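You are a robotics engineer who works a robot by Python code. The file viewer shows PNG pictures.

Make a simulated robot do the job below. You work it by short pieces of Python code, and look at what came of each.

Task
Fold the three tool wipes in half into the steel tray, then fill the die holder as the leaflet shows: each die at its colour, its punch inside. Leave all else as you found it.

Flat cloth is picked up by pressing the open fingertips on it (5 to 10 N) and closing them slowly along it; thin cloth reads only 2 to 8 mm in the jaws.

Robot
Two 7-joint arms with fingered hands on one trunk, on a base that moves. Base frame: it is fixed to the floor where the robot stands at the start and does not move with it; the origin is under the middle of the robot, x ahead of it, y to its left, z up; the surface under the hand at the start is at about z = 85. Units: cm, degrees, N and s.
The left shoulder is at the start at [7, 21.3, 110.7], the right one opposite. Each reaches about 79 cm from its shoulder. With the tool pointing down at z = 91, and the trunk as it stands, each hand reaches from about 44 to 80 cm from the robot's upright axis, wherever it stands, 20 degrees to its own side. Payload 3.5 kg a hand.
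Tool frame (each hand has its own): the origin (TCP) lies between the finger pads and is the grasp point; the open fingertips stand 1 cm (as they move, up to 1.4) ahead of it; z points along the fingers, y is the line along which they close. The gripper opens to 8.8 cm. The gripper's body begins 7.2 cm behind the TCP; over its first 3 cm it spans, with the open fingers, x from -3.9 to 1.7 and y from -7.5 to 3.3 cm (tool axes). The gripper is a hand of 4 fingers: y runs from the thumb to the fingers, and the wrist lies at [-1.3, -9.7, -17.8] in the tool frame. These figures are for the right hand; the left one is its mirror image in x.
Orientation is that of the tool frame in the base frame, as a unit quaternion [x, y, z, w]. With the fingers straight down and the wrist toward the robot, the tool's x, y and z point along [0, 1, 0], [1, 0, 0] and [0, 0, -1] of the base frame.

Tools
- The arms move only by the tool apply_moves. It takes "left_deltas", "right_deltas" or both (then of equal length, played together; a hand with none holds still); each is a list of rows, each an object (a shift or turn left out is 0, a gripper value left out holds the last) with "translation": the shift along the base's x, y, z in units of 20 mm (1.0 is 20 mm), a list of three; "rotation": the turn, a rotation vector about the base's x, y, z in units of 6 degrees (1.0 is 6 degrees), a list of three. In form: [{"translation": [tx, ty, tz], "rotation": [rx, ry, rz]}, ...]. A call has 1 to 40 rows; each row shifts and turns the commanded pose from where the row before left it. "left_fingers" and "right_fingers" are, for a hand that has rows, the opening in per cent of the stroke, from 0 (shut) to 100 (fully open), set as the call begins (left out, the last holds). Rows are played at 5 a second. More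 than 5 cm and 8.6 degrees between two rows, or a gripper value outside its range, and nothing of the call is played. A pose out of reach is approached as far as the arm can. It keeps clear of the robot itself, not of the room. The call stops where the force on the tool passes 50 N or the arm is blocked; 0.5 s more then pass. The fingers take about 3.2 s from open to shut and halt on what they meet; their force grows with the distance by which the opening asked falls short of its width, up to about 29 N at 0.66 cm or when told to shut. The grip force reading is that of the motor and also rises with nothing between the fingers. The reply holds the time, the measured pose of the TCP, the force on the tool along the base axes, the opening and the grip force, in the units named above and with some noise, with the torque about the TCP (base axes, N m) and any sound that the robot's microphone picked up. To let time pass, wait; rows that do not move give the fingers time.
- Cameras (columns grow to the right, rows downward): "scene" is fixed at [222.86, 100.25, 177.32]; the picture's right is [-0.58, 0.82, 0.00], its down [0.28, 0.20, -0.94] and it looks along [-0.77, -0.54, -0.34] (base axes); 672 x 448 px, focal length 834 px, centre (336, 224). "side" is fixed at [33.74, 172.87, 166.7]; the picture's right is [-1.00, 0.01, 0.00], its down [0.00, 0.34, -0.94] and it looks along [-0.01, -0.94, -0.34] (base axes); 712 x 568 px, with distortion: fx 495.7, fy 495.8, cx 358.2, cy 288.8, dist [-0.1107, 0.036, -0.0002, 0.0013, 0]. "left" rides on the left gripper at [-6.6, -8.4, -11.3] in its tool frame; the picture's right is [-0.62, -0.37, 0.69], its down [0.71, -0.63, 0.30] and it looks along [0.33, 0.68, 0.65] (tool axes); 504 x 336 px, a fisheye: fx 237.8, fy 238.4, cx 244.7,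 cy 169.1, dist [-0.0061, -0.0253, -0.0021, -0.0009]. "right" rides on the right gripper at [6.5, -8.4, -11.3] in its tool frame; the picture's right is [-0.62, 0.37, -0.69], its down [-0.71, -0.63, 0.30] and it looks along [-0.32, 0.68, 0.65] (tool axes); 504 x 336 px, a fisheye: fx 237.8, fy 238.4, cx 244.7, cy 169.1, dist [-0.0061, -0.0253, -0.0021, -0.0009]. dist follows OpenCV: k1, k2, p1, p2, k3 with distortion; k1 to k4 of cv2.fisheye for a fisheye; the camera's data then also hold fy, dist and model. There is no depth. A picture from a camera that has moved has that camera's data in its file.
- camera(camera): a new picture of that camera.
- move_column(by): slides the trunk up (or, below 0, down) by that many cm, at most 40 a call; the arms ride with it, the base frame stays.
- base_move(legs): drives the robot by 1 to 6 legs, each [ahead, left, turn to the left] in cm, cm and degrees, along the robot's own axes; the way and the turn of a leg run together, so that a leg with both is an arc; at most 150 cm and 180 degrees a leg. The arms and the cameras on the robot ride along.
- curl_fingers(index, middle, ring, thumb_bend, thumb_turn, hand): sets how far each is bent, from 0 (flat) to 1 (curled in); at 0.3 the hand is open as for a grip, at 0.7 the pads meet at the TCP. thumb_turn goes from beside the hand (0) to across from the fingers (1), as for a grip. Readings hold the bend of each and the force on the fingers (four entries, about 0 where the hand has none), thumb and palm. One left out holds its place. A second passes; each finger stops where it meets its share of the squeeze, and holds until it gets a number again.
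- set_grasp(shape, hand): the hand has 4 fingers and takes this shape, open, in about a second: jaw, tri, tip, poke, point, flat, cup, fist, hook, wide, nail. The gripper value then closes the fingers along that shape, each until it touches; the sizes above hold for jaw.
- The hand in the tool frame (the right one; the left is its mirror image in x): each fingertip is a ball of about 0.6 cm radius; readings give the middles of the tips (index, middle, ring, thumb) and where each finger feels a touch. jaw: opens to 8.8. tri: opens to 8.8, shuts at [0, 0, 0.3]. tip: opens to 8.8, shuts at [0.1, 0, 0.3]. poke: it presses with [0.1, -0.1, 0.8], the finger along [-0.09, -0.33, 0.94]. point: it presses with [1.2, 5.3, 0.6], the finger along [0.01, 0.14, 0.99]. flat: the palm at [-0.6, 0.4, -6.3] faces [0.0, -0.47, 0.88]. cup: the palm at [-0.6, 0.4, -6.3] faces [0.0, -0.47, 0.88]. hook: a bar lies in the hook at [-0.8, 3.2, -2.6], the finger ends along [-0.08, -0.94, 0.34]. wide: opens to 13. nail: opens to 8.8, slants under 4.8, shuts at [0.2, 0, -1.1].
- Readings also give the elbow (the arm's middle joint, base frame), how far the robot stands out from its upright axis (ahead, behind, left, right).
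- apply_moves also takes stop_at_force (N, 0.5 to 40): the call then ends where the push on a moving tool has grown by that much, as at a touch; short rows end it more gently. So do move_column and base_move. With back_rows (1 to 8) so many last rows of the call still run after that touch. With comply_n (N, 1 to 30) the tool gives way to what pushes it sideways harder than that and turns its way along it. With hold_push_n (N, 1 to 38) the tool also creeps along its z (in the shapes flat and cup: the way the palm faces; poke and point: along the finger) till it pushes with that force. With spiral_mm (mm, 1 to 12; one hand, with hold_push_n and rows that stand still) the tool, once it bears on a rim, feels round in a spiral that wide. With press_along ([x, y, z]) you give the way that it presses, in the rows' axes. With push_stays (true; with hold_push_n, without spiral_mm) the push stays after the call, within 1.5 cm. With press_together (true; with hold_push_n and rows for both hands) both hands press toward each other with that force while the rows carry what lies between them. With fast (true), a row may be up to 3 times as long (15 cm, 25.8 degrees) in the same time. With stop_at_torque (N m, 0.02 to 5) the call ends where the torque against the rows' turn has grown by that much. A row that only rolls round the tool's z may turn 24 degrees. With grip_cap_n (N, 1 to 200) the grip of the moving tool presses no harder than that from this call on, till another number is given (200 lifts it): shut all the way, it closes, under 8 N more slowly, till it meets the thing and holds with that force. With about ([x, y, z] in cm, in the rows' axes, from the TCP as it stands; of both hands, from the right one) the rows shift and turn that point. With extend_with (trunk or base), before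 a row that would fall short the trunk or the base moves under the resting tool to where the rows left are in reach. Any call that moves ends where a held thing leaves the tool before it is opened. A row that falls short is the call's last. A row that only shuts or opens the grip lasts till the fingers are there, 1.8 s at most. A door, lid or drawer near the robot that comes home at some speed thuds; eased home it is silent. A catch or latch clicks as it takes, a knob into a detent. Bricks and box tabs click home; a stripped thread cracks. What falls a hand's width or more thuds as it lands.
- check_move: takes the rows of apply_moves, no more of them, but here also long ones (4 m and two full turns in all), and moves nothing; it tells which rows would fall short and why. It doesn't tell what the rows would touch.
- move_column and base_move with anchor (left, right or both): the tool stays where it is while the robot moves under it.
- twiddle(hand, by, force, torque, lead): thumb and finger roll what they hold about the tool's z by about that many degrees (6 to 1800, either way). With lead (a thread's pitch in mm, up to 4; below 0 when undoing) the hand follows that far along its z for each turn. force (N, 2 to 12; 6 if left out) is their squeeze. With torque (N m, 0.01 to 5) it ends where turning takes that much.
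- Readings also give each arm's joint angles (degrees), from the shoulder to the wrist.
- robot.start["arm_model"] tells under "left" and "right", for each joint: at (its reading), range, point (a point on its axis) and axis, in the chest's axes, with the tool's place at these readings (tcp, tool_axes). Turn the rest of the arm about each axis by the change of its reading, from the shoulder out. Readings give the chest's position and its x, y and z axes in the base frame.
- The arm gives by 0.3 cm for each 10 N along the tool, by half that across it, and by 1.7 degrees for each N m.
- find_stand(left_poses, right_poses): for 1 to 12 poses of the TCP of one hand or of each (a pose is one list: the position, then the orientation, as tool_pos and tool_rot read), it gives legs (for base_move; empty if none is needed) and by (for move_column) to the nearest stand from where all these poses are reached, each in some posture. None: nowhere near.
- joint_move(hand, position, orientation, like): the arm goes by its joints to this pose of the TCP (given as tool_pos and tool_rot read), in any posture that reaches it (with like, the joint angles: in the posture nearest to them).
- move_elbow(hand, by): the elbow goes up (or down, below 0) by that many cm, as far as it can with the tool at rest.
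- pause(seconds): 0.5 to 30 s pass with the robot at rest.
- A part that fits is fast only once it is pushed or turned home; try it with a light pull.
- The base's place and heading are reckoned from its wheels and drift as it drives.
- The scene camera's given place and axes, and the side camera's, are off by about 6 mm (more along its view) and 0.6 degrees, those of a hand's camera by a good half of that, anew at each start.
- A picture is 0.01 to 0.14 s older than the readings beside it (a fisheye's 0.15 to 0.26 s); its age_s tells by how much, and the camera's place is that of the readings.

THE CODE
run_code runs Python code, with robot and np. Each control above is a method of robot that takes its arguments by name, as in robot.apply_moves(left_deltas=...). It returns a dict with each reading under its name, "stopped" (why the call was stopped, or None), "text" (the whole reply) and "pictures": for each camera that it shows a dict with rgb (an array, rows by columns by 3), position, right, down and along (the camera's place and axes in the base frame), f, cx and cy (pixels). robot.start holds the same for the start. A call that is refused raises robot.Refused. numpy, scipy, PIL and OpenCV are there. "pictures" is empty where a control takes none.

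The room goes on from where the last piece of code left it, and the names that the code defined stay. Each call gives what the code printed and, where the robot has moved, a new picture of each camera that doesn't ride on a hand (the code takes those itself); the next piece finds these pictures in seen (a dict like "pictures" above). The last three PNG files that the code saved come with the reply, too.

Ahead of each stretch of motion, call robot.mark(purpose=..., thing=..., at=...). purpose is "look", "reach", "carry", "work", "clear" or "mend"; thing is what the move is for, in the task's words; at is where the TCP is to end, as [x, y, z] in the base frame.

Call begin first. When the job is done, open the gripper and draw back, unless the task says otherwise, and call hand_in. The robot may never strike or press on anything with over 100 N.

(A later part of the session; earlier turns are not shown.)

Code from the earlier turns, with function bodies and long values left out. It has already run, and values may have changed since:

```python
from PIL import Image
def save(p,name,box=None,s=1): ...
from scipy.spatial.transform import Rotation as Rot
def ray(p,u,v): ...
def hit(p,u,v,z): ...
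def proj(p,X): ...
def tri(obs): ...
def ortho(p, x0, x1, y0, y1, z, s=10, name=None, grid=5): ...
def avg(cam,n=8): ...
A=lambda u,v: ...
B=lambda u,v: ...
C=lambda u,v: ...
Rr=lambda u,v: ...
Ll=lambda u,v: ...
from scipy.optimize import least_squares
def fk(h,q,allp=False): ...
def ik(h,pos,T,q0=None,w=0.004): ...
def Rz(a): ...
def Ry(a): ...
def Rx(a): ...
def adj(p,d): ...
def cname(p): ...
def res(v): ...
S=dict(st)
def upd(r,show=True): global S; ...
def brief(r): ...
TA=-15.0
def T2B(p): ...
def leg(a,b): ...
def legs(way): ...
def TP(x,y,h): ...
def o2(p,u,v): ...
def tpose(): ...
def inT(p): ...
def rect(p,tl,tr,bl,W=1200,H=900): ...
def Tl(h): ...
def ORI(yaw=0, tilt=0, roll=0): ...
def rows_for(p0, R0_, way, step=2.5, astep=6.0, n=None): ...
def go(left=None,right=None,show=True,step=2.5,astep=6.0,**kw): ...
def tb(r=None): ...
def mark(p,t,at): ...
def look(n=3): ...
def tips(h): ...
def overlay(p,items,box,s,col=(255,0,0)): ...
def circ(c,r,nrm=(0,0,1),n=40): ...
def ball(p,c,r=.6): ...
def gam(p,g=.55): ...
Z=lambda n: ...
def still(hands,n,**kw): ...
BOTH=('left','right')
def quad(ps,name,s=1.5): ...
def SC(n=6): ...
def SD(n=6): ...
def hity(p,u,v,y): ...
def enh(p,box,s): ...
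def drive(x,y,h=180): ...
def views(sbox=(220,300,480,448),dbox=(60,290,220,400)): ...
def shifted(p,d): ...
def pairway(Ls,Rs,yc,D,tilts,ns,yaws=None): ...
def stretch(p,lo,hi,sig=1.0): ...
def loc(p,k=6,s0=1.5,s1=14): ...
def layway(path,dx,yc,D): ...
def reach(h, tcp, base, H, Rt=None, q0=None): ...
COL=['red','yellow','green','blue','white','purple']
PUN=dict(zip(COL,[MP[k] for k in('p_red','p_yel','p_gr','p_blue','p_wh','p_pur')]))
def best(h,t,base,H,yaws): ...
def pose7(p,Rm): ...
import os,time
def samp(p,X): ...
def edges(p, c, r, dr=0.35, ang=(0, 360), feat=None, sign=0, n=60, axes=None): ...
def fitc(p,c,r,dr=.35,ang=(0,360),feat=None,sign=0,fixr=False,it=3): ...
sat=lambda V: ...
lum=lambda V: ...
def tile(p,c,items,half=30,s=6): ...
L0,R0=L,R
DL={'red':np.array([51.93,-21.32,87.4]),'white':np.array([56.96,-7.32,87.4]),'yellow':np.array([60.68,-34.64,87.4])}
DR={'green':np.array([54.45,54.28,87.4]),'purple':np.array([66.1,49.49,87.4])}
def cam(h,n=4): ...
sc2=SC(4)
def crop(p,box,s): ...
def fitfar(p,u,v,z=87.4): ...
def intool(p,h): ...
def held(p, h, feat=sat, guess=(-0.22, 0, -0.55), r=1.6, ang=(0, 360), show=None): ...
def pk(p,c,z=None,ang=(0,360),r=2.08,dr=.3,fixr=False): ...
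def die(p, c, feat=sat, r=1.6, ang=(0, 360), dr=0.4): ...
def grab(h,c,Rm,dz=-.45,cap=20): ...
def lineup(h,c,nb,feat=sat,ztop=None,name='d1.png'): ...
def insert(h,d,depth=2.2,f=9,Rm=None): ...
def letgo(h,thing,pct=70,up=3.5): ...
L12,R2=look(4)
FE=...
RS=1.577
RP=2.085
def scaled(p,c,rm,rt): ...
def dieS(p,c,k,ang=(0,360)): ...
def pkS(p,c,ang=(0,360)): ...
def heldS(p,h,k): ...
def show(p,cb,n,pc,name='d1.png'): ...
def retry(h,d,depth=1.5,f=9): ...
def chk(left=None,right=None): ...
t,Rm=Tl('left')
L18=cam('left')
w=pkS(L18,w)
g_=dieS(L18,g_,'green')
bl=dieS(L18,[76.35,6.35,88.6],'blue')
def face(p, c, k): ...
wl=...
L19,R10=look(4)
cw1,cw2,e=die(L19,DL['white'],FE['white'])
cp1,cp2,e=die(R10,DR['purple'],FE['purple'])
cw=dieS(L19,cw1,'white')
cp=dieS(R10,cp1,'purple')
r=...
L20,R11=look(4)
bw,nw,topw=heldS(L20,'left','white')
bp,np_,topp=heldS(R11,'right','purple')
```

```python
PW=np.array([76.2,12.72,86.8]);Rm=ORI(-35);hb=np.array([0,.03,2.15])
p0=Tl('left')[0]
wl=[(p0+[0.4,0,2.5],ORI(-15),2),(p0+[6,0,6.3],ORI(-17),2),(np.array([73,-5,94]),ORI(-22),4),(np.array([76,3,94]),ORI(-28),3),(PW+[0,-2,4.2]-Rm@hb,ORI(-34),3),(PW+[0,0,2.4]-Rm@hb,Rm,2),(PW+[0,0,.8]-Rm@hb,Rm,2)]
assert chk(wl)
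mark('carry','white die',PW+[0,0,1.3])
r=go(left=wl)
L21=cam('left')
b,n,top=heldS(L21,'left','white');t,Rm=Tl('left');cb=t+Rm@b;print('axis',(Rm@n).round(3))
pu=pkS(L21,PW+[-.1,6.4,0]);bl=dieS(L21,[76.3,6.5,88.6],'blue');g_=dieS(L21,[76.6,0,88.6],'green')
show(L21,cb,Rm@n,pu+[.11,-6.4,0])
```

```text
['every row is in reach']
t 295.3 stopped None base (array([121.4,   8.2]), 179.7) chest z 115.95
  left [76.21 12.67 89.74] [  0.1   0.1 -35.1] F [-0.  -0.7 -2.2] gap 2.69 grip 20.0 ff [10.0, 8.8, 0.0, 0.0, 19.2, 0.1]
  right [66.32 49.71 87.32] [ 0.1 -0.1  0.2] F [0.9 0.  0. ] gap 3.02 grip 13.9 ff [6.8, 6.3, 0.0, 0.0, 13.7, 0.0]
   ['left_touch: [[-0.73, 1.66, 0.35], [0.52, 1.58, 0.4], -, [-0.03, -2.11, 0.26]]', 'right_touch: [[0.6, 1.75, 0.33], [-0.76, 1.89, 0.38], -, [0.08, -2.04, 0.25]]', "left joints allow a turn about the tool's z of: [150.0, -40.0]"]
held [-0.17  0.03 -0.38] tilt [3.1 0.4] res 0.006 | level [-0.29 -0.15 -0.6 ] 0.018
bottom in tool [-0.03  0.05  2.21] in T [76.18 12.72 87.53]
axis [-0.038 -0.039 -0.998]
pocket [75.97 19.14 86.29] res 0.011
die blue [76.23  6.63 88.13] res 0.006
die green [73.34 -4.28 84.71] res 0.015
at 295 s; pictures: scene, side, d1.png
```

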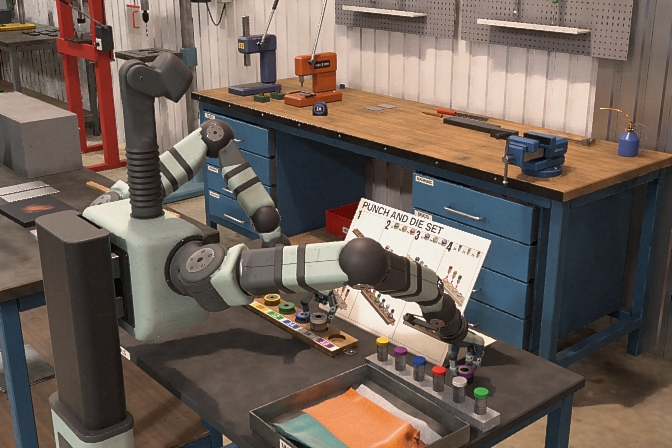

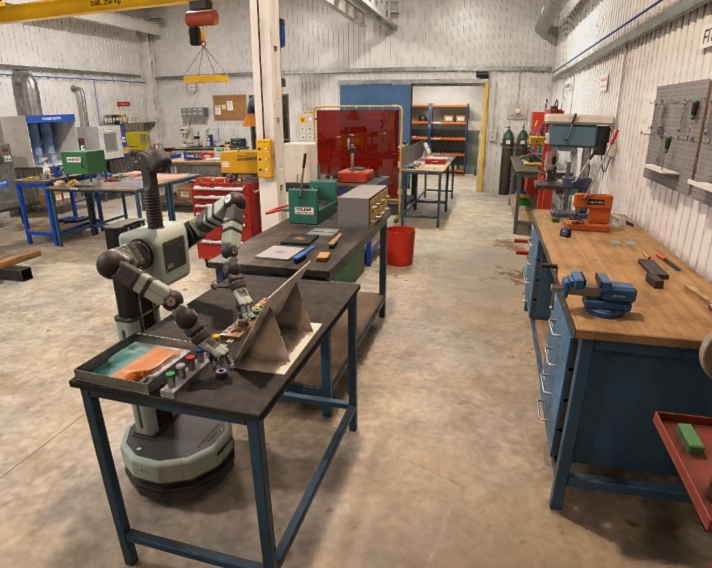

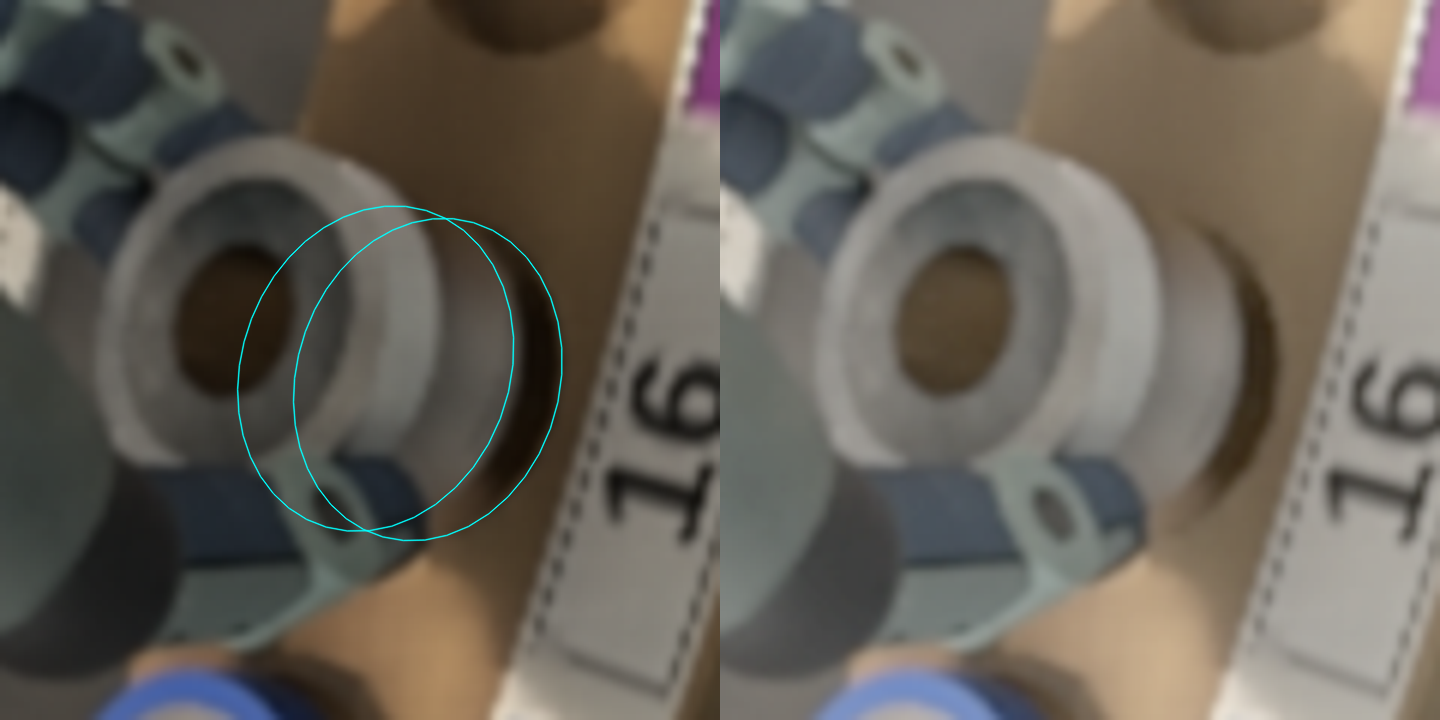

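```python
def dipin(h,b,n,pc,u=None,tilt=5,f=8):
    t,Rm=Tl(h);nT=Rm@n
    if u is None:u=-np.r_[nT[:2],0]
    u=np.array(u,float);u/=np.linalg.norm(u)
    def Rfor(a):
        want=-np.sin(np.radians(a))*u+[0,0,-np.cos(np.radians(a))];ax=np.cross(nT,want)
        return Rot.from_rotvec(ax).as_matrix()@Rm
    W=[(pc-.2*u+[0,0,.5],tilt,2),(pc-.2*u+[0,0,-.15],tilt,2),(pc+.2*u+[0,0,-.2],tilt,3),(pc+.15*u+[0,0,-.5],tilt*.7,2),(pc+[0,0,-.9],1,2),(pc+[0,0,-1.5],1,2)]
    way=[(c-Rfor(a)@b,Rfor(a),k) for c,a,k in W]
    r=go(**{h:way},stop_at_force=f);print('sank',(t-Tl(h)[0]).round(2));return r
b2=b+np.array([-.06,-.08,-.1])
r=dipin('left',b2,n,np.array([76.1,12.78,86.33]))
L22=cam('left')
b,n,top=heldS(L22,'left','white');t,Rm=Tl('left');cb=t+Rm@b;print('top',(t+Rm@top).round(2),'axis',(Rm@n).round(3))
pu=pkS(L22,pu);bl=dieS(L22,bl,'blue')
show(L22,cb,Rm@n,pu+[.11,-6.4,0])
```

```text
t 298.2 stopped stopped in row 12 (left hand): the force on the tool changed by as much as was asked; the commanded pose now lies on the row's line, as far along as the tool got base (array([121.4,   8.2]), 179.7) chest z 115.94
  left [75.97 12.85 87.93] [  2.   -0.5 -35.1] F [ 0.3 -1.6 -0.4] gap 2.66 grip 20.4 ff [9.9, 11.1, 0.0, 0.0, 20.2, 0.0]
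  right [66.31 49.72 87.33] [ 0.1 -0.1  0. ] F [-0.4 -0.1 -0.3] gap 3.05 grip 14.1 ff [8.0, 6.3, 0.1, 0.1, 13.4, 0.0]
   ['left_touch: [[-0.6, 1.63, 0.4], [0.63, 1.61, 0.5], -, [-0.09, -2.26, 0.4]]', 'right_touch: [[0.65, 1.78, 0.3], [-0.62, 1.91, 0.34], -, [0.02, -1.89, 0.36]]', "left joints allow a turn about the tool's z of: [160.0, -50.0]", "stopped in row 12 (left hand): the force on the tool changed by as much as was asked; the commanded pose now lies on the row's line, as far along as the tool got"]
sank [ 0.24 -0.19  1.81]
held [-0.17 -0.06 -0.42] tilt [3.8 0.8] res 0.007 | level [-0.32 -0.31 -0.73] 0.024
bottom in tool [ 0.01 -0.02  2.17] in T [76.03 12.9  85.76]
top [76.11 12.94 88.36] axis [-0.032 -0.017 -0.999]
pocket [76.05 19.17 86.85] res 0.012
die blue [76.29  6.69 88.66] res 0.007
at 298 s; pictures: scene, side, d1.png
```

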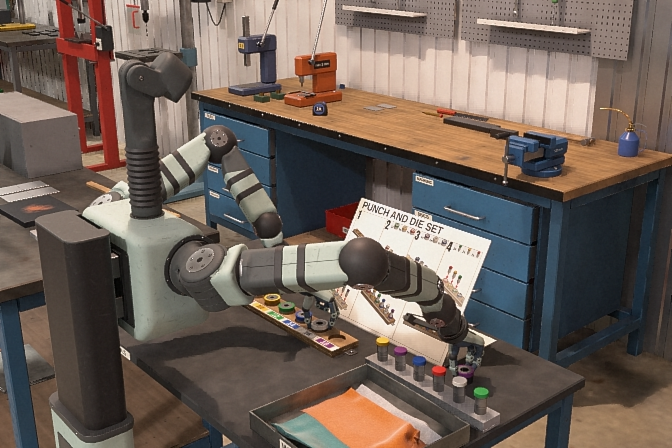

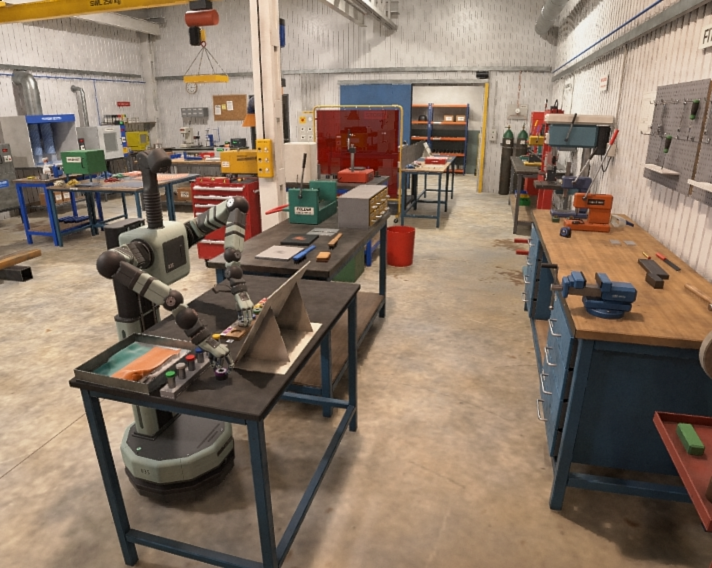

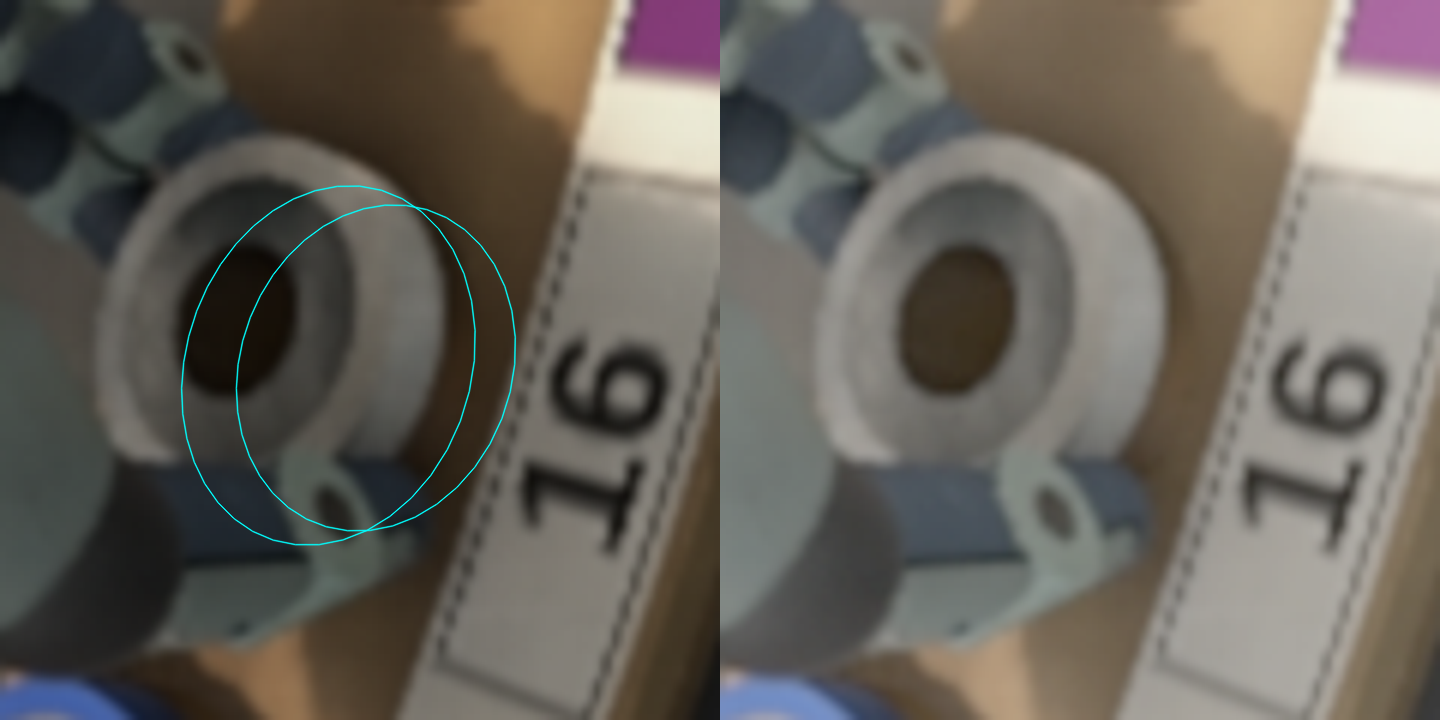

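```python
r=letgo('left','white die')
PP=np.array([76.85,19.95,86.9]);Rm=ORI(10);hb=np.array([-.05,-.15,2.05])
p0=Tl('right')[0]
wr=[(p0+[.1,0,2.5],ORI(0),2),(np.array([68,48.5,95]),ORI(0),2),(np.array([72,42,97]),ORI(2),3),(np.array([76,28,96]),ORI(7),5),(PP+[0,2,4.6]-Rm@hb,ORI(9),2),(PP+[0,0,2.4]-Rm@hb,Rm,2),(PP+[0,0,.8]-Rm@hb,Rm,2),(PP+[0,0,.8]-Rm@hb,Rm,1)]
wl=[(np.array([77,8,94.5]),ORI(-35),2),(np.array([82,-27,96]),ORI(-45),11)]
assert chk(wl,wr)
mark('carry','purple die',PP+[0,0,1.3])
r=go(left=wl,right=wr)
L23,R12=look(4);print(R12.get('age_s'),L23.get('age_s'))
b,n,top=heldS(R12,'right','purple');t,Rm=Tl('right');cb=t+Rm@b;print('axis',(Rm@n).round(3))
wh=dieS(R12,[76.9,13.6,88.6],'white');bl=dieS(R12,[77,7.3,88.6],'blue')
time.sleep(.6);R13=cam('right');print(R13.get('age_s'));wh=dieS(R13,wh,'white');bl=dieS(R13,bl,'blue')
show(R13,cb,Rm@n,wh+[-.05,6.35,-1.77])
quad([(L23,R13)],'l1.png',1.5)
```

```text
t 300.7 stopped None base (array([121.4,   8.2]), 179.7) chest z 115.95
  left [75.9  12.73 91.45] [  1.9  -1.  -35.1] F [-0.2 -0.7 -0.2] gap 6.12 grip 0.0 ff [0.1, 0.0, 0.1, 0.0, 0.1, 0.0]
  right [66.32 49.73 87.33] [ 0.1 -0.1  0. ] F [-0.4 -0.2 -0.3] gap 3.05 grip 14.0 ff [7.9, 6.4, 0.0, 0.0, 13.4, 0.0]
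   ['right_touch: [[0.64, 1.73, 0.29], [-0.68, 1.88, 0.27], -, [0.02, -1.88, 0.34]]', "left joints allow a turn about the tool's z of: [160.0, -40.0]"]
['every row is in reach']
t 305.3 stopped None base (array([121.4,   8.2]), 179.7) chest z 115.92
  left [ 82.05 -26.95  95.98] [  0.2   0.  -44.9] F [ 0.  -0.5 -0.2] gap 6.12 grip 0.0 ff [0.1, 0.0, 0.0, 0.0, 0.0, 0.0]
  right [76.73 19.87 89.78] [ 0.2 -0.1 10.1] F [ 0.2 -0.1 -2. ] gap 2.83 grip 20.2 ff [9.3, 9.5, 0.0, 0.1, 18.6, 0.0]
   ['right_touch: [[0.66, 1.8, 0.3], [-0.76, 1.94, 0.3], -, [-0.1, -1.91, 0.22]]', "left joints allow a turn about the tool's z of: [150.0, -280.0]", "right joints allow a turn about the tool's z of: [220.0, -190.0]"]
0.199 0.22
held [-0.16 -0.12 -0.46] tilt [ 0.2 -0.3] res 0.005 | level [-0.19 -0.09 -0.42] 0.005
bottom in tool [-0.15 -0.14  2.14] in T [76.85 20.05 87.64]
axis [ 0.008  0.001 -1.   ]
die white [77.23 13.65 88.77] res 0.006
die blue [77.13  7.42 88.79] res 0.003
0.199
die white [77.23 13.65 88.77] res 0.006
die blue [77.13  7.42 88.79] res 0.004
at 305 s; pictures: scene, side, d1.png, l1.png
```

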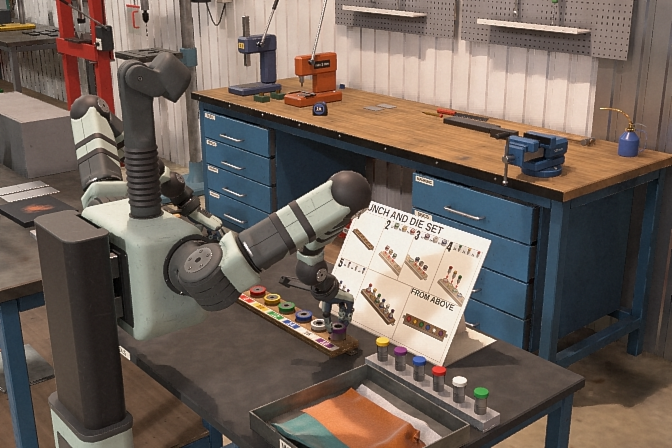

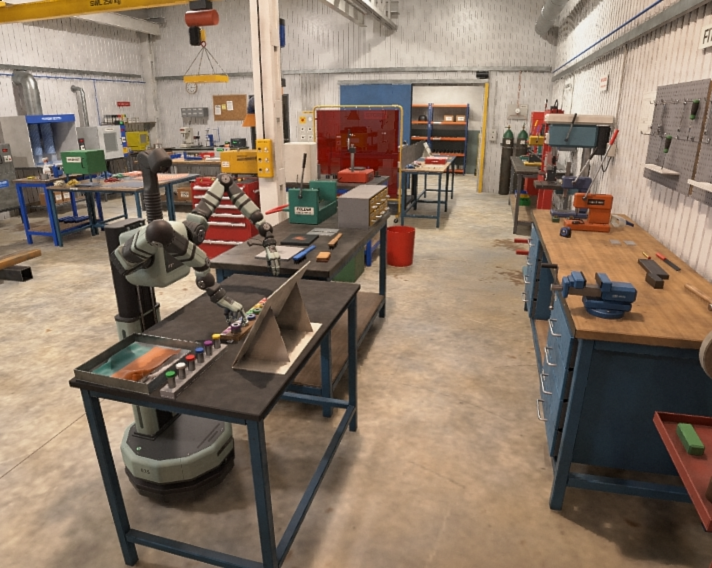

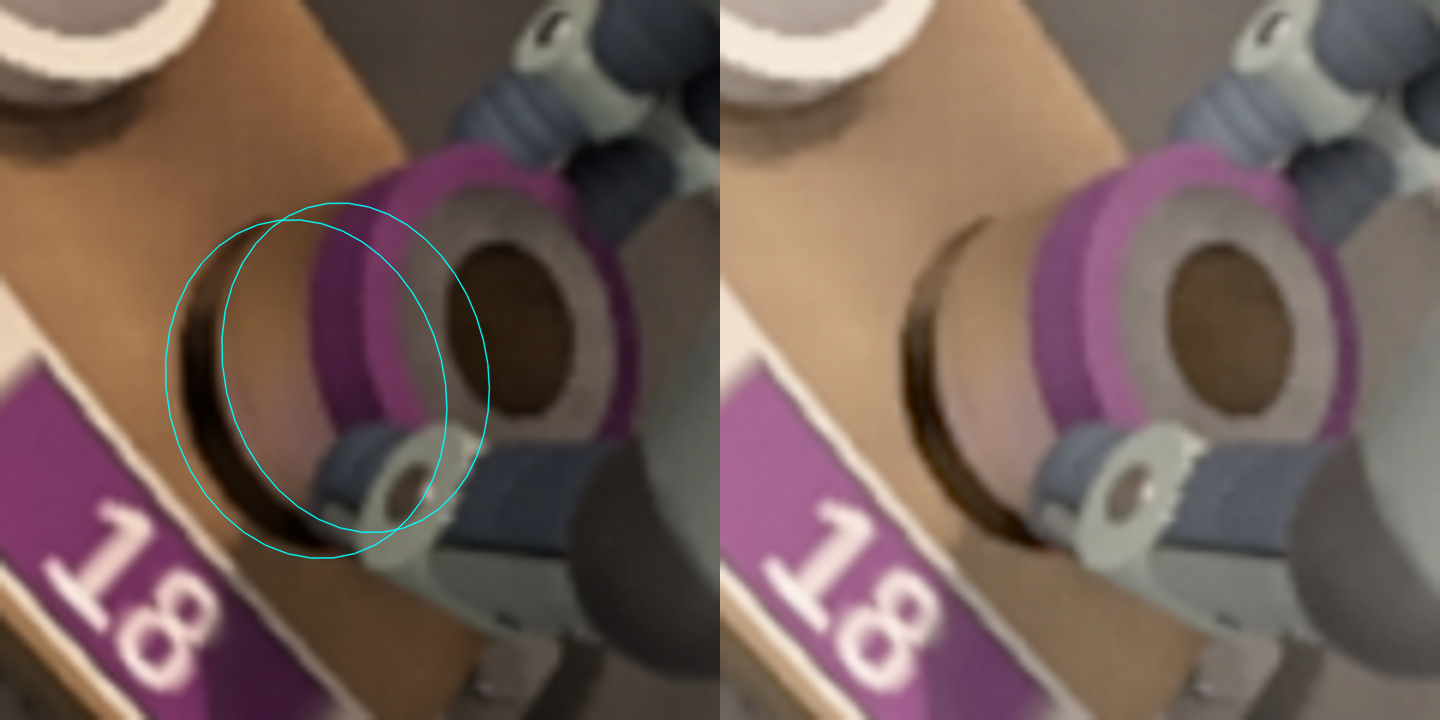

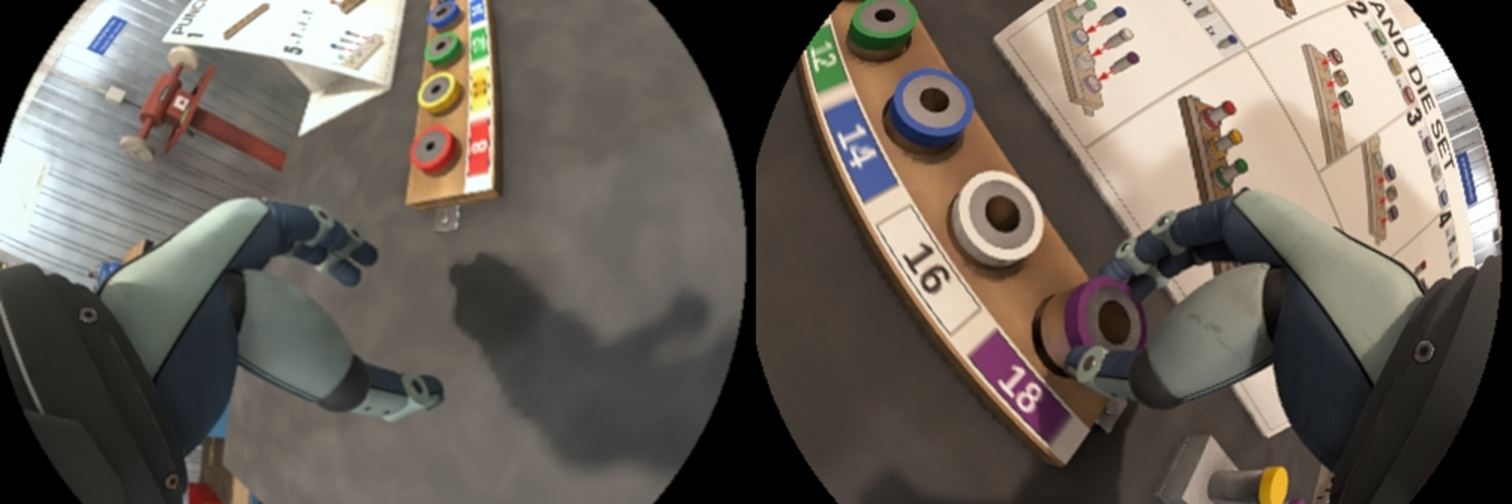

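```python
tb()
pc,_,e=pk(R13,[76.98,20.03,87.0],ang=(-85,25),r=RP,dr=.3,fixr=True);print('pocket',pc.round(2),e)
assert np.linalg.norm(pc[:2]-[76.98,20.03])<.2
t,Rm=Tl('right');u=Rm@[1,0,0];u[2]=0
b2=b+np.array([.05,-.06,-.08])
r=dipin('right',b2,n,pc,u=u)
R14=cam('right')
b,n,top=heldS(R14,'right','purple');t,Rm=Tl('right');cb=t+Rm@b;print('top',(t+Rm@top).round(2),'axis',(Rm@n).round(3))
wh=dieS(R14,wh,'white');bl=dieS(R14,bl,'blue')
show(R14,cb,Rm@n,pc)
```

```text
t 305.3 stopped None base (array([121.4,   8.2]), 179.7) chest z 115.92
  left [ 82.05 -26.95  95.98] [  0.2   0.  -44.9] F [ 0.  -0.5 -0.2] gap 6.12 grip 0.0 ff [0.1, 0.0, 0.0, 0.0, 0.0, 0.0]
  right [76.73 19.87 89.78] [ 0.2 -0.1 10.1] F [ 0.2 -0.1 -2. ] gap 2.83 grip 20.2 ff [9.3, 9.5, 0.0, 0.1, 18.6, 0.0]
   ['right_touch: [[0.66, 1.8, 0.3], [-0.76, 1.94, 0.3], -, [-0.1, -1.91, 0.22]]', "left joints allow a turn about the tool's z of: [150.0, -280.0]", "right joints allow a turn about the tool's z of: [220.0, -190.0]"]
pocket [77.   20.05 87.  ] 0.010330999199263502
t 308.5 stopped stopped in row 13 (right hand): the force on the tool changed by as much as was asked; the commanded pose now lies on the row's line, as far along as the tool got base (array([121.4,   8.2]), 179.7) chest z 116.0
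  left [ 82.06 -26.98  95.98] [  0.2   0.  -44.9] F [-0.1 -0.7 -0.3] gap 6.12 grip 0.0 ff [0.1, 0.0, 0.0, 0.1, 0.0, 0.0]
  right [76.73 19.8  88.2 ] [ 1.   0.8 10.1] F [0.7 0.3 0.4] gap 2.86 grip 19.7 ff [10.0, 9.2, 0.1, 0.0, 19.5, 0.0]
   ['right_touch: [[0.66, 1.79, 0.32], [-0.63, 1.95, 0.3], -, [0.06, -1.87, 0.27]]', "right joints allow a turn about the tool's z of: [220.0, -190.0]", "stopped in row 13 (right hand): the force on the tool changed by as much as was asked; the commanded pose now lies on the row's line, as far along as the tool got"]
sank [0.   0.06 1.58]
held [-0.12 -0.17 -0.55] tilt [-0.4 -0.6] res 0.009 | level [-0.13 -0.17 -0.53] 0.011
bottom in tool [-0.14 -0.2   2.05] in T [76.87 20.01 86.15]
top [76.89 19.94 88.75] axis [-0.006  0.026 -1.   ]
die white [77.24 13.51 88.79] res 0.007
die blue [77.15  7.26 88.8 ] res 0.004
at 309 s; pictures: scene, side, d1.png
```

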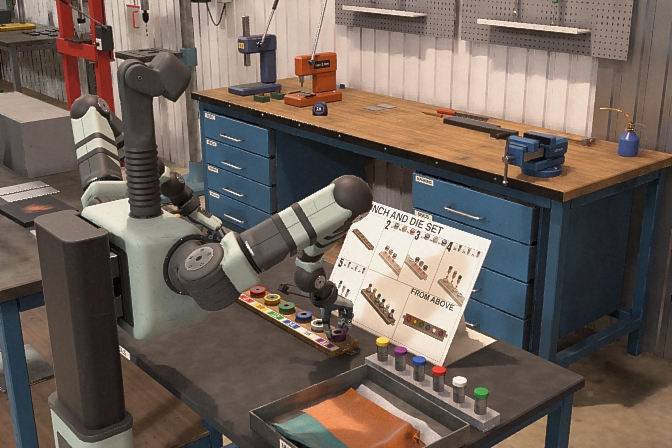

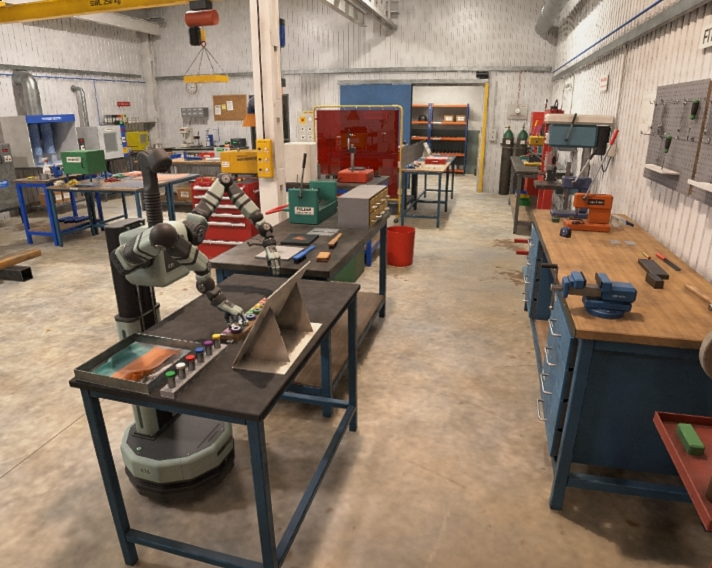

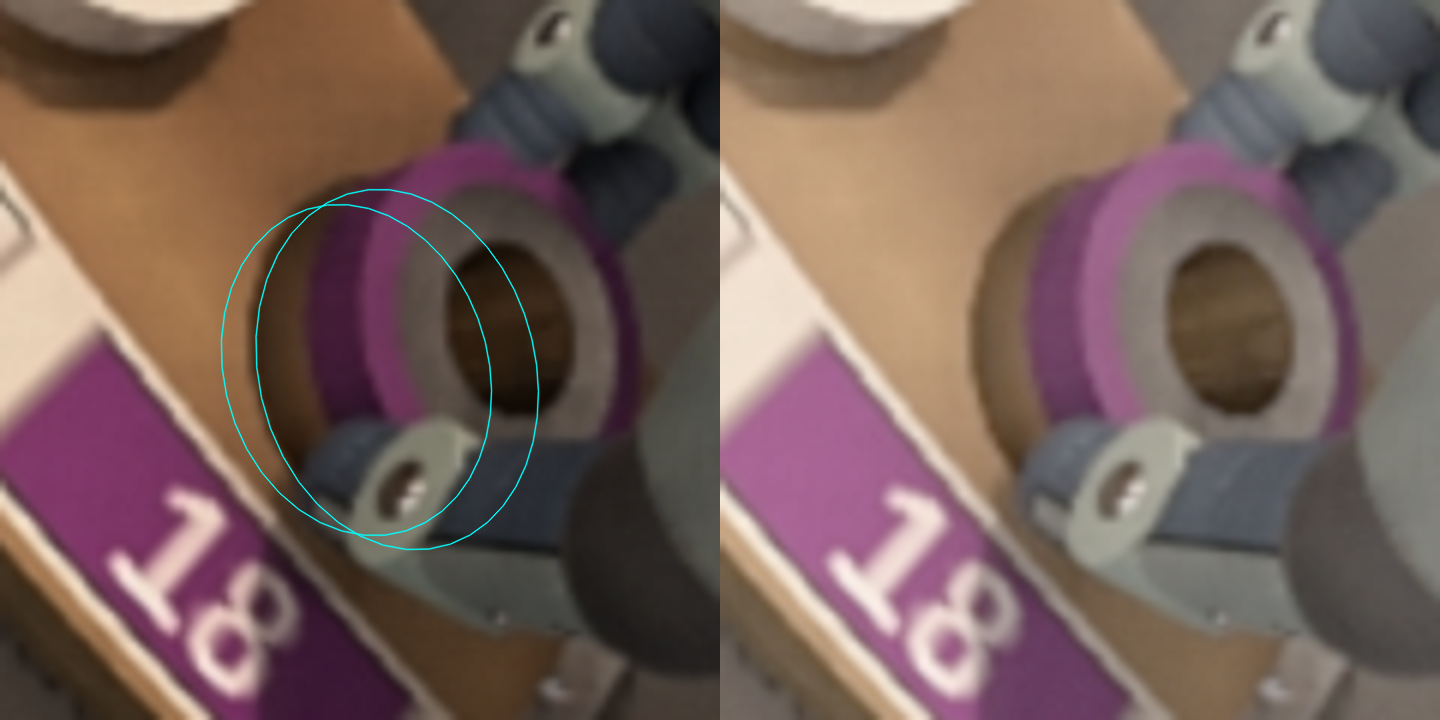

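```python
t,Rm=Tl('right')
mark('clear','purple die',t+[0,0,4])
r=go(right=[(t,Rm,1),(t+[0,0,3.7],ORI(10),2),(t+[0,0,3.7],ORI(10),1)],right_fingers=68)
R15=cam('right')
for k,c in(('purple',[76.95,20,88.8]),('white',wh),('blue',bl)):face(R15,c,k)
PR={k:np.array([76.3,PUN[k][1]-.3,92.1]) for k in COL}
mark('reach','red punch',PR['red']-[0,0,1.5])
wr=[(np.array([76.5,26,96]),ORI(8),2),(PR['red']+[0,-5,4.5],ORI(1),6),(PR['red']+[0,0,2.6],ORI(0),3),(PR['red']+[0,0,2.6],ORI(0),1)]
r=go(right=wr,right_fingers=55)
R16=cam('right');save(R16,'l1.png',None,2.4)
```

```text
t 311.0 stopped None base (array([121.4,   8.2]), 179.7) chest z 116.01
  left [ 82.02 -26.99  95.96] [  0.2   0.  -44.9] F [-0.2 -0.7 -0.3] gap 6.12 grip 0.1 ff [0.0, 0.0, 0.1, 0.0, 0.0, 0.1]
  right [76.8  19.82 91.87] [ 0.1 -0.2 10.1] F [ 0.2 -0.3 -0.5] gap 6.02 grip 0.0 ff [0.0, 0.0, 0.1, 0.1, 0.0, 0.0]
   ["right joints allow a turn about the tool's z of: [220.0, -190.0]"]
purple face [77.06 19.88 88.9 ] tilt [-0.5 -0.2]
white face [77.16 13.49 88.77] tilt [-0.2 -0.4]
blue face [77.12  7.3  88.89] tilt [-0.4 -0.5]
t 314.5 stopped None base (array([121.4,   8.2]), 179.7) chest z 116.08
  left [ 82.08 -26.86  96.05] [  0.1   0.1 -44.9] F [-0.  -0.6 -0.4] gap 6.12 grip 0.2 ff [0.0, 0.1, 0.0, 0.0, 0.1, 0.0]
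  right [76.3  51.46 94.66] [-0.2 -0.   0. ] F [-0.  -0.3 -0.1] gap 4.85 grip 0.0 ff [0.0, 0.1, 0.0, 0.0, 0.0, 0.1]
   ["right joints allow a turn about the tool's z of: [260.0, -200.0]"]
at 314 s; pictures: scene, side, l1.png
```

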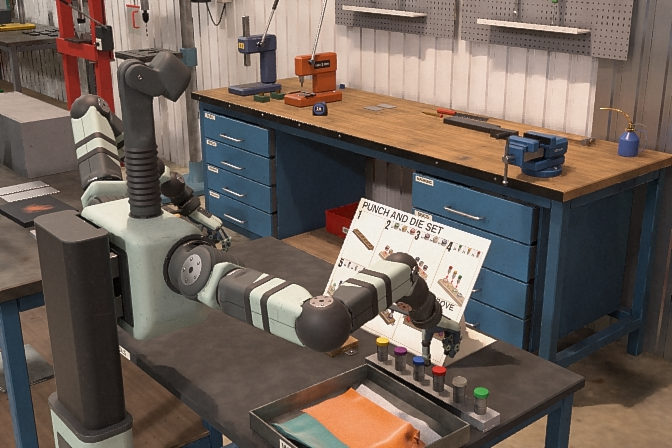

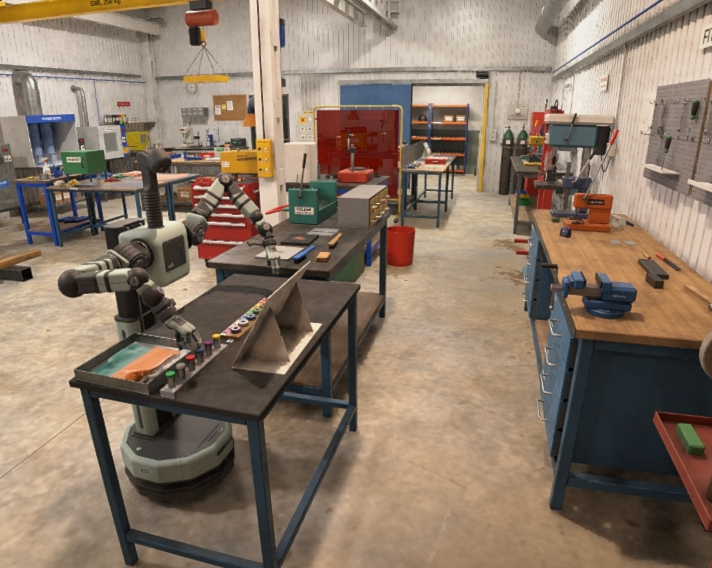

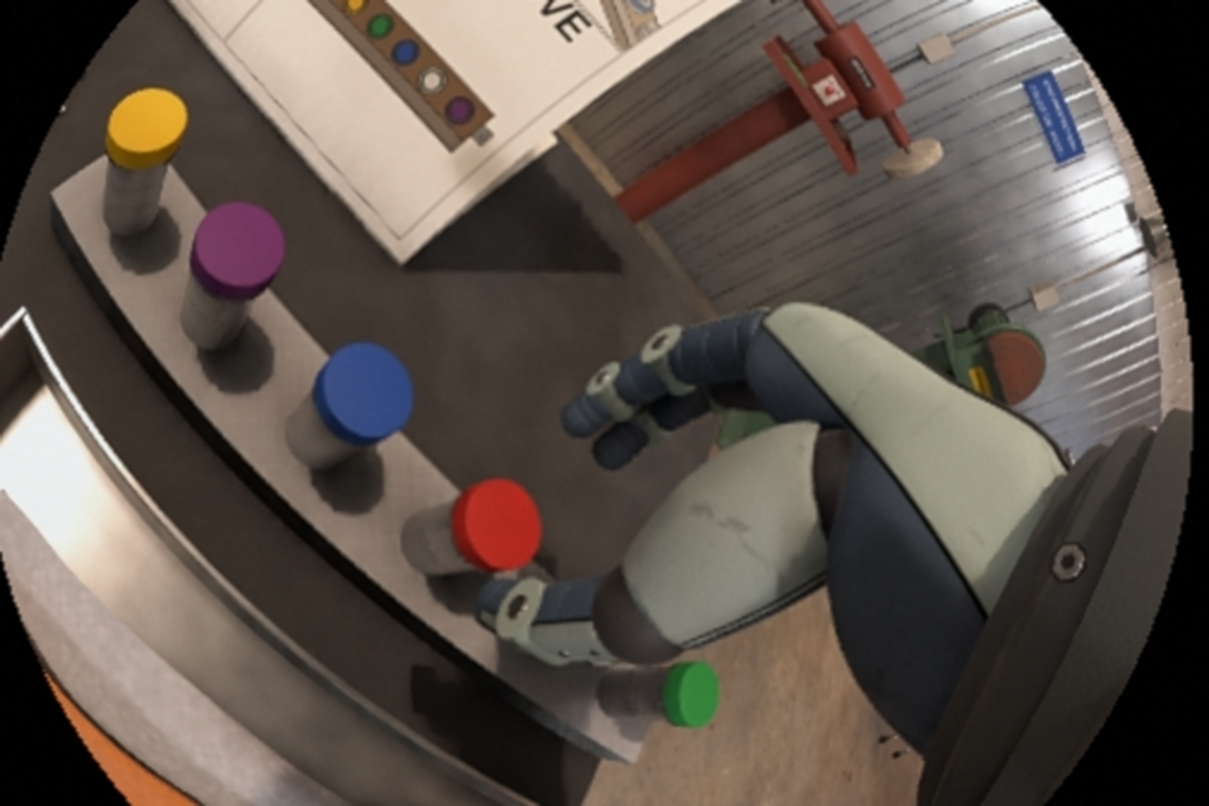

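```python
print(Rz(-TA)@np.array(S['right_elbow']),S['right_joint angles'])
CF={'red':lambda V:V[...,0]-V[...,1],'yellow':lambda V:V[...,0]-V[...,2],'green':lambda V:V[...,1]-V[...,0],'blue':lambda V:V[...,2]-V[...,0],'white':lum,'purple':lambda V:(V[...,0]+V[...,2])/2-V[...,1]}
cp_={'yellow':(148,119),'purple':(240,242),'blue':(366,386),'red':(504,523),'green':(699,695)}
ims=[];res_={}
for k,(u_,v_) in cp_.items():
    c=hit(R16,u_/2.4-.3,v_/2.4-.3,92.1)
    c1,r1,e,E=fitc(R16,c,1.38,.2,feat=CF[k],sign=-1);res_[k]=c1;print(k,c1.round(2),round(r1,3),round(e,3))
    ims.append(tile(R16,c1-[0,0,1.5],[circ(c1,r1),circ(c1-[0,0,.8],r1),circ(c1-[0,0,4.5],1.1)],42,4))
print(np.diff([res_[k][1] for k in('yellow','purple','blue','red')]))
for p in (R0,R2):
    for k in('blue','red'):
        for z in (91.8,92.1,92.4):
            c=hit(p,*proj(p,res_[k][None])[0],z)
            try:print(k,z,fitc(p,c,1.38,.3,feat=CF[k],sign=-1)[0].round(2),hit(R16,*proj(R16,res_[k][None])[0],z).round(2))
            except Exception as ex:print('x')
Image.fromarray(np.hstack(ims)).save('d1.png')
```

```text
[111.97419561  58.88760072 116.6       ] [149.2, 89.5, 35.9, 110.0, 59.3, 10.0, -72.7]
yellow [76.41 34.27 92.1 ] 1.431 0.007
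purple [76.37 40.02 92.1 ] 1.416 0.011
blue [76.33 45.73 92.1 ] 1.414 0.006
red [76.27 51.44 92.1 ] 1.411 0.008
green [76.21 62.74 92.1 ] 1.398 0.014
[5.75375814 5.71139656 5.70502909]
blue 91.8 [76.41 45.71 91.8 ] [76.14 45.75 91.8 ]
blue 92.1 [76.35 45.7  92.1 ] [76.33 45.73 92.1 ]
blue 92.4 [76.29 45.69 92.4 ] [76.51 45.72 92.4 ]
red 91.8 [76.36 51.39 91.8 ] [76.09 51.58 91.8 ]
red 92.1 [76.3 51.3 92.1] [76.27 51.44 92.1 ]
red 92.4 [76.24 51.22 92.4 ] [76.46 51.3  92.4 ]
blue 91.8 [76.59 45.84 91.8 ] [76.14 45.75 91.8 ]
blue 92.1 [76.51 45.82 92.1 ] [76.33 45.73 92.1 ]
blue 92.4 [76.43 45.81 92.4 ] [76.51 45.72 92.4 ]
red 91.8 [76.35 51.31 91.8 ] [76.09 51.58 91.8 ]
red 92.1 [76.27 51.19 92.1 ] [76.27 51.44 92.1 ]
red 92.4 [76.19 51.07 92.4 ] [76.46 51.3  92.4 ]
at 314 s; pictures: d1.png
```

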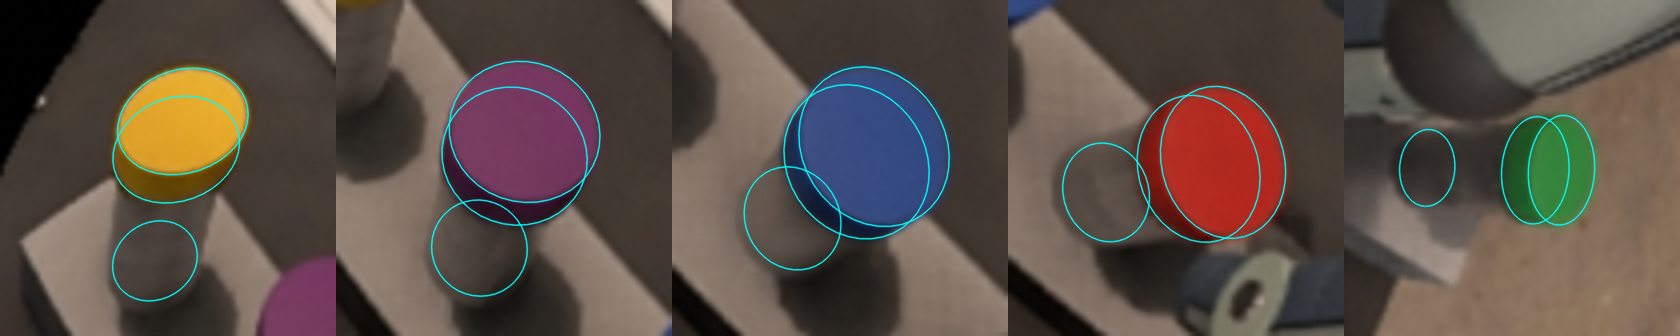

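```python
PR={k:hit(R16,*proj(R16,res_[k][None])[0],92.25) for k in res_};PR['white']=(PR['red']+PR['green'])/2
RC=1.395
def cap(p,h,k,guess,r=None,ang=(0,360)):
    # pose of a held punch's cap in tool axes
    r=r or RC
    q=intool(p,h);c=np.array(guess,float)
    c=fitc(q,c,r,.3,ang=ang,feat=CF[k],sign=-1)[0]
    E=edges(q,c,r,.18,ang,CF[k],-1);rays=E-q['position']
    def res(v):
        n=np.array([v[3],v[4],1.]);n/=np.linalg.norm(n);s_=((v[:3]-q['position'])@n)/(rays@n)
        return np.linalg.norm(q['position']+rays*s_[:,None]-v[:3],axis=1)-r
    f=least_squares(res,np.r_[c,0,0],loss='cauchy',f_scale=.02);n=np.r_[f.x[3:],1];n/=np.linalg.norm(n)
    print('cap',f.x[:3].round(2),'tilt',np.degrees(f.x[3:]).round(1),'res',np.median(abs(f.fun)).round(3),len(E));return f.x[:3],n,q
def grabP(c,Rm,dz=-1.4):
    r=go(right=[(np.array(c)+[0,0,dz]-Rm@np.array([-.05,-.12,0]),Rm,3)],stop_at_force=6)
    if r['stopped']:return r
    return still(['right'],3,right_fingers=0,grip_cap_n=20)
r=grabP(PR['red'],ORI(0))
print(np.round(S['right_fingertips'],2))
R17=cam('right');top,n,q=cap(R17,'right','red',(-.05,-.12,-1.4))
its=[circ(top,RC,n),circ(top+.8*n,RC,n),circ(top+4.8*n,1.1,n)]
Image.fromarray(np.hstack([tile(q,top+2*n,its,60,6),tile(gam(q,.6),top+2*n,[],60,6)])).save('d1.png')
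```

```text
t 316.5 stopped None base (array([121.4,   8.2]), 179.7) chest z 116.08
  left [ 82.08 -26.86  96.04] [  0.1   0.1 -44.9] F [-0.1 -0.5 -0.3] gap 6.12 grip 0.0 ff [0.0, 0.1, 0.0, 0.1, 0.1, 0.0]
  right [76.32 51.26 90.79] [-0.2 -0.   0. ] F [ 0.  -0.1  0. ] gap 4.85 grip 0.1 ff [0.0, 0.0, 0.0, 0.0, 0.0, 0.0]
   ["right joints allow a turn about the tool's z of: [250.0, -200.0]"]
t 319.0 stopped None base (array([121.4,   8.2]), 179.7) chest z 116.07
  left [ 82.05 -27.    95.99] [  0.2   0.  -44.9] F [-0.1 -0.5 -0.3] gap 6.12 grip 0.1 ff [0.1, 0.0, 0.1, 0.1, 0.0, 0.0]
  right [76.18 50.94 90.94] [-0.2  0.1  0.3] F [-1.8 -6.3 -0.2] gap 1.2 grip 20.7 ff [0.0, 3.8, 0.0, 0.1, 10.1, 0.0]
   ['left_mean force: [-0.25, -0.43, -0.36]', 'right_mean force: [-0.55, -0.88, 0.02]', 'right_touch: [-, [-1.0, 0.66, 0.37], -, [0.06, -0.4, -0.24]]', "right joints allow a turn about the tool's z of: [250.0, -200.0]"]
[[ 0.63  0.27  0.1 ]
 [-0.76  0.94  0.09]
 [-2.16 -0.65 -5.29]
 [ 0.32 -0.44 -0.06]]
cap [ 0.15 -0.3  -1.67] tilt [5.9 0.8] res 0.058 45
at 319 s; pictures: scene, side, d1.png
```

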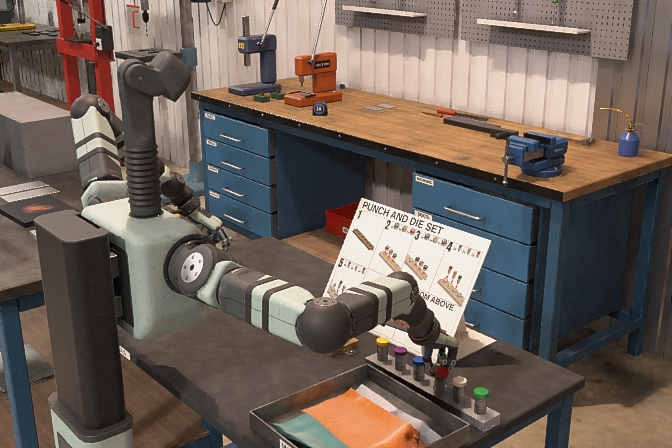

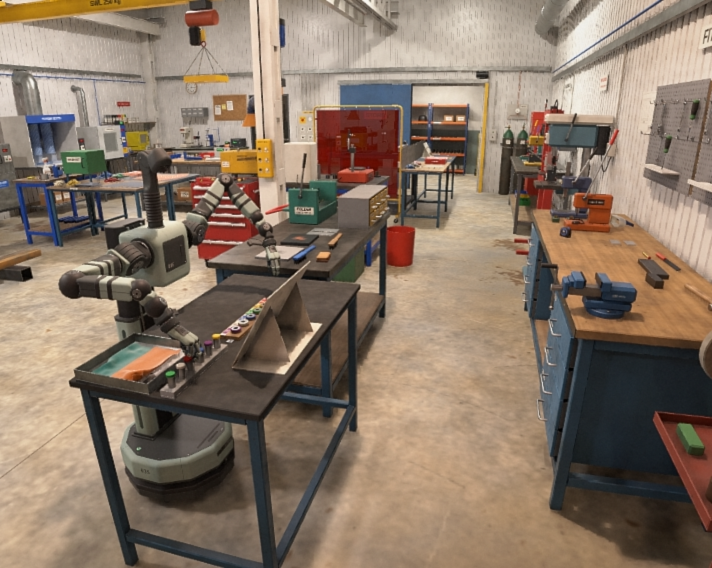

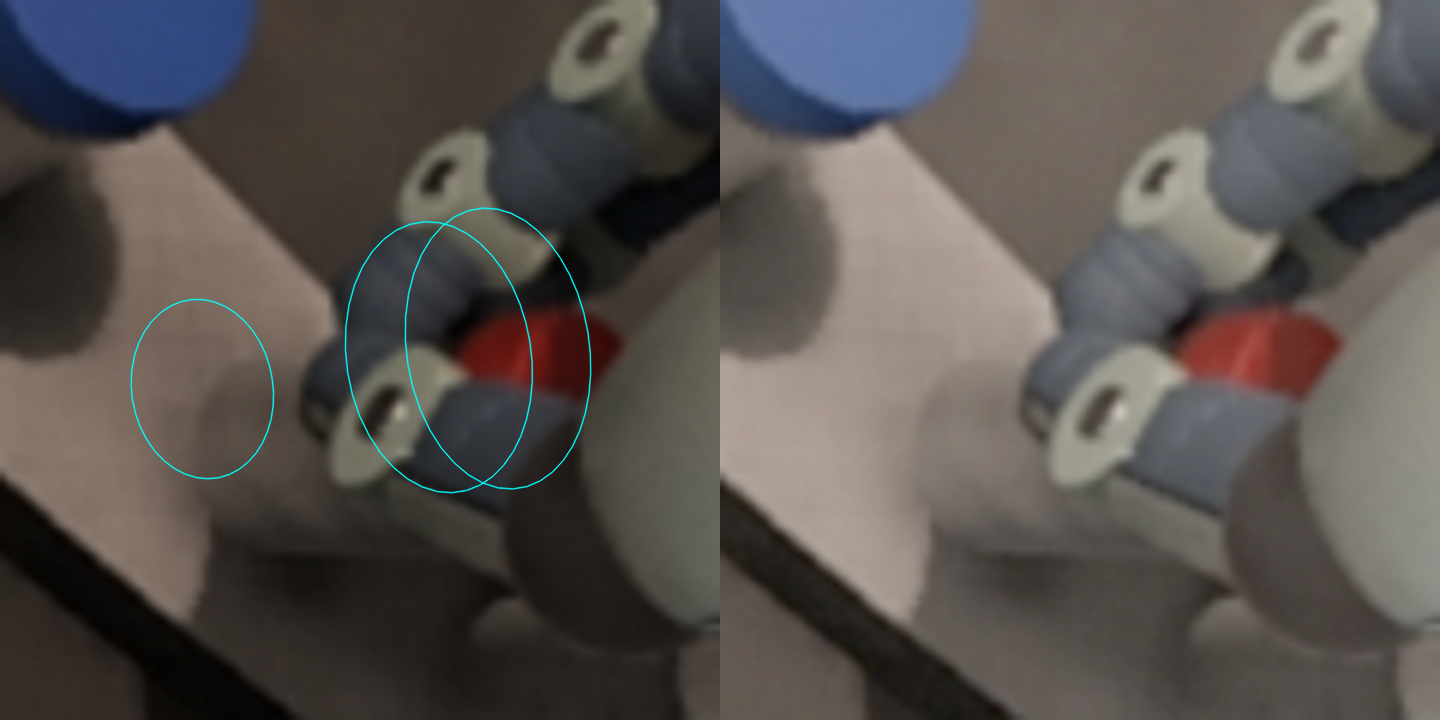

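```python
for k in('yellow','purple','blue','green'):
    try:
        c1,r1,e,E=fitc(R17,PR[k],1.39,.4,feat=CF[k],sign=-1);print(k,c1.round(2),round(r1,3),round(e,3),(c1-PR[k]).round(2))
    except Exception as ex:print(k,'x')
sc3=SC(4);sd3=SD(4)
save(R17,'l1.png',None,2.2)
Image.fromarray(np.hstack([crop(sc2,(360,320,520,448),5),crop(sc3,(360,320,520,448),5)])).save('cmp.png')
print(S['right_bend'])
```

```text
yellow [76.45 34.19 92.25] 1.43 0.01 [-0.05 -0.19  0.  ]
purple [76.41 39.94 92.25] 1.411 0.009 [-0.05 -0.13  0.  ]
blue [76.37 45.64 92.25] 1.408 0.006 [-0.05 -0.08  0.  ]
green [76.25 62.55 92.25] 1.389 0.013 [-0.06  0.01  0.  ]
[0.72, 0.69, 1.0, 0.65, 1.0]
at 319 s; pictures: l1.png, cmp.png
```

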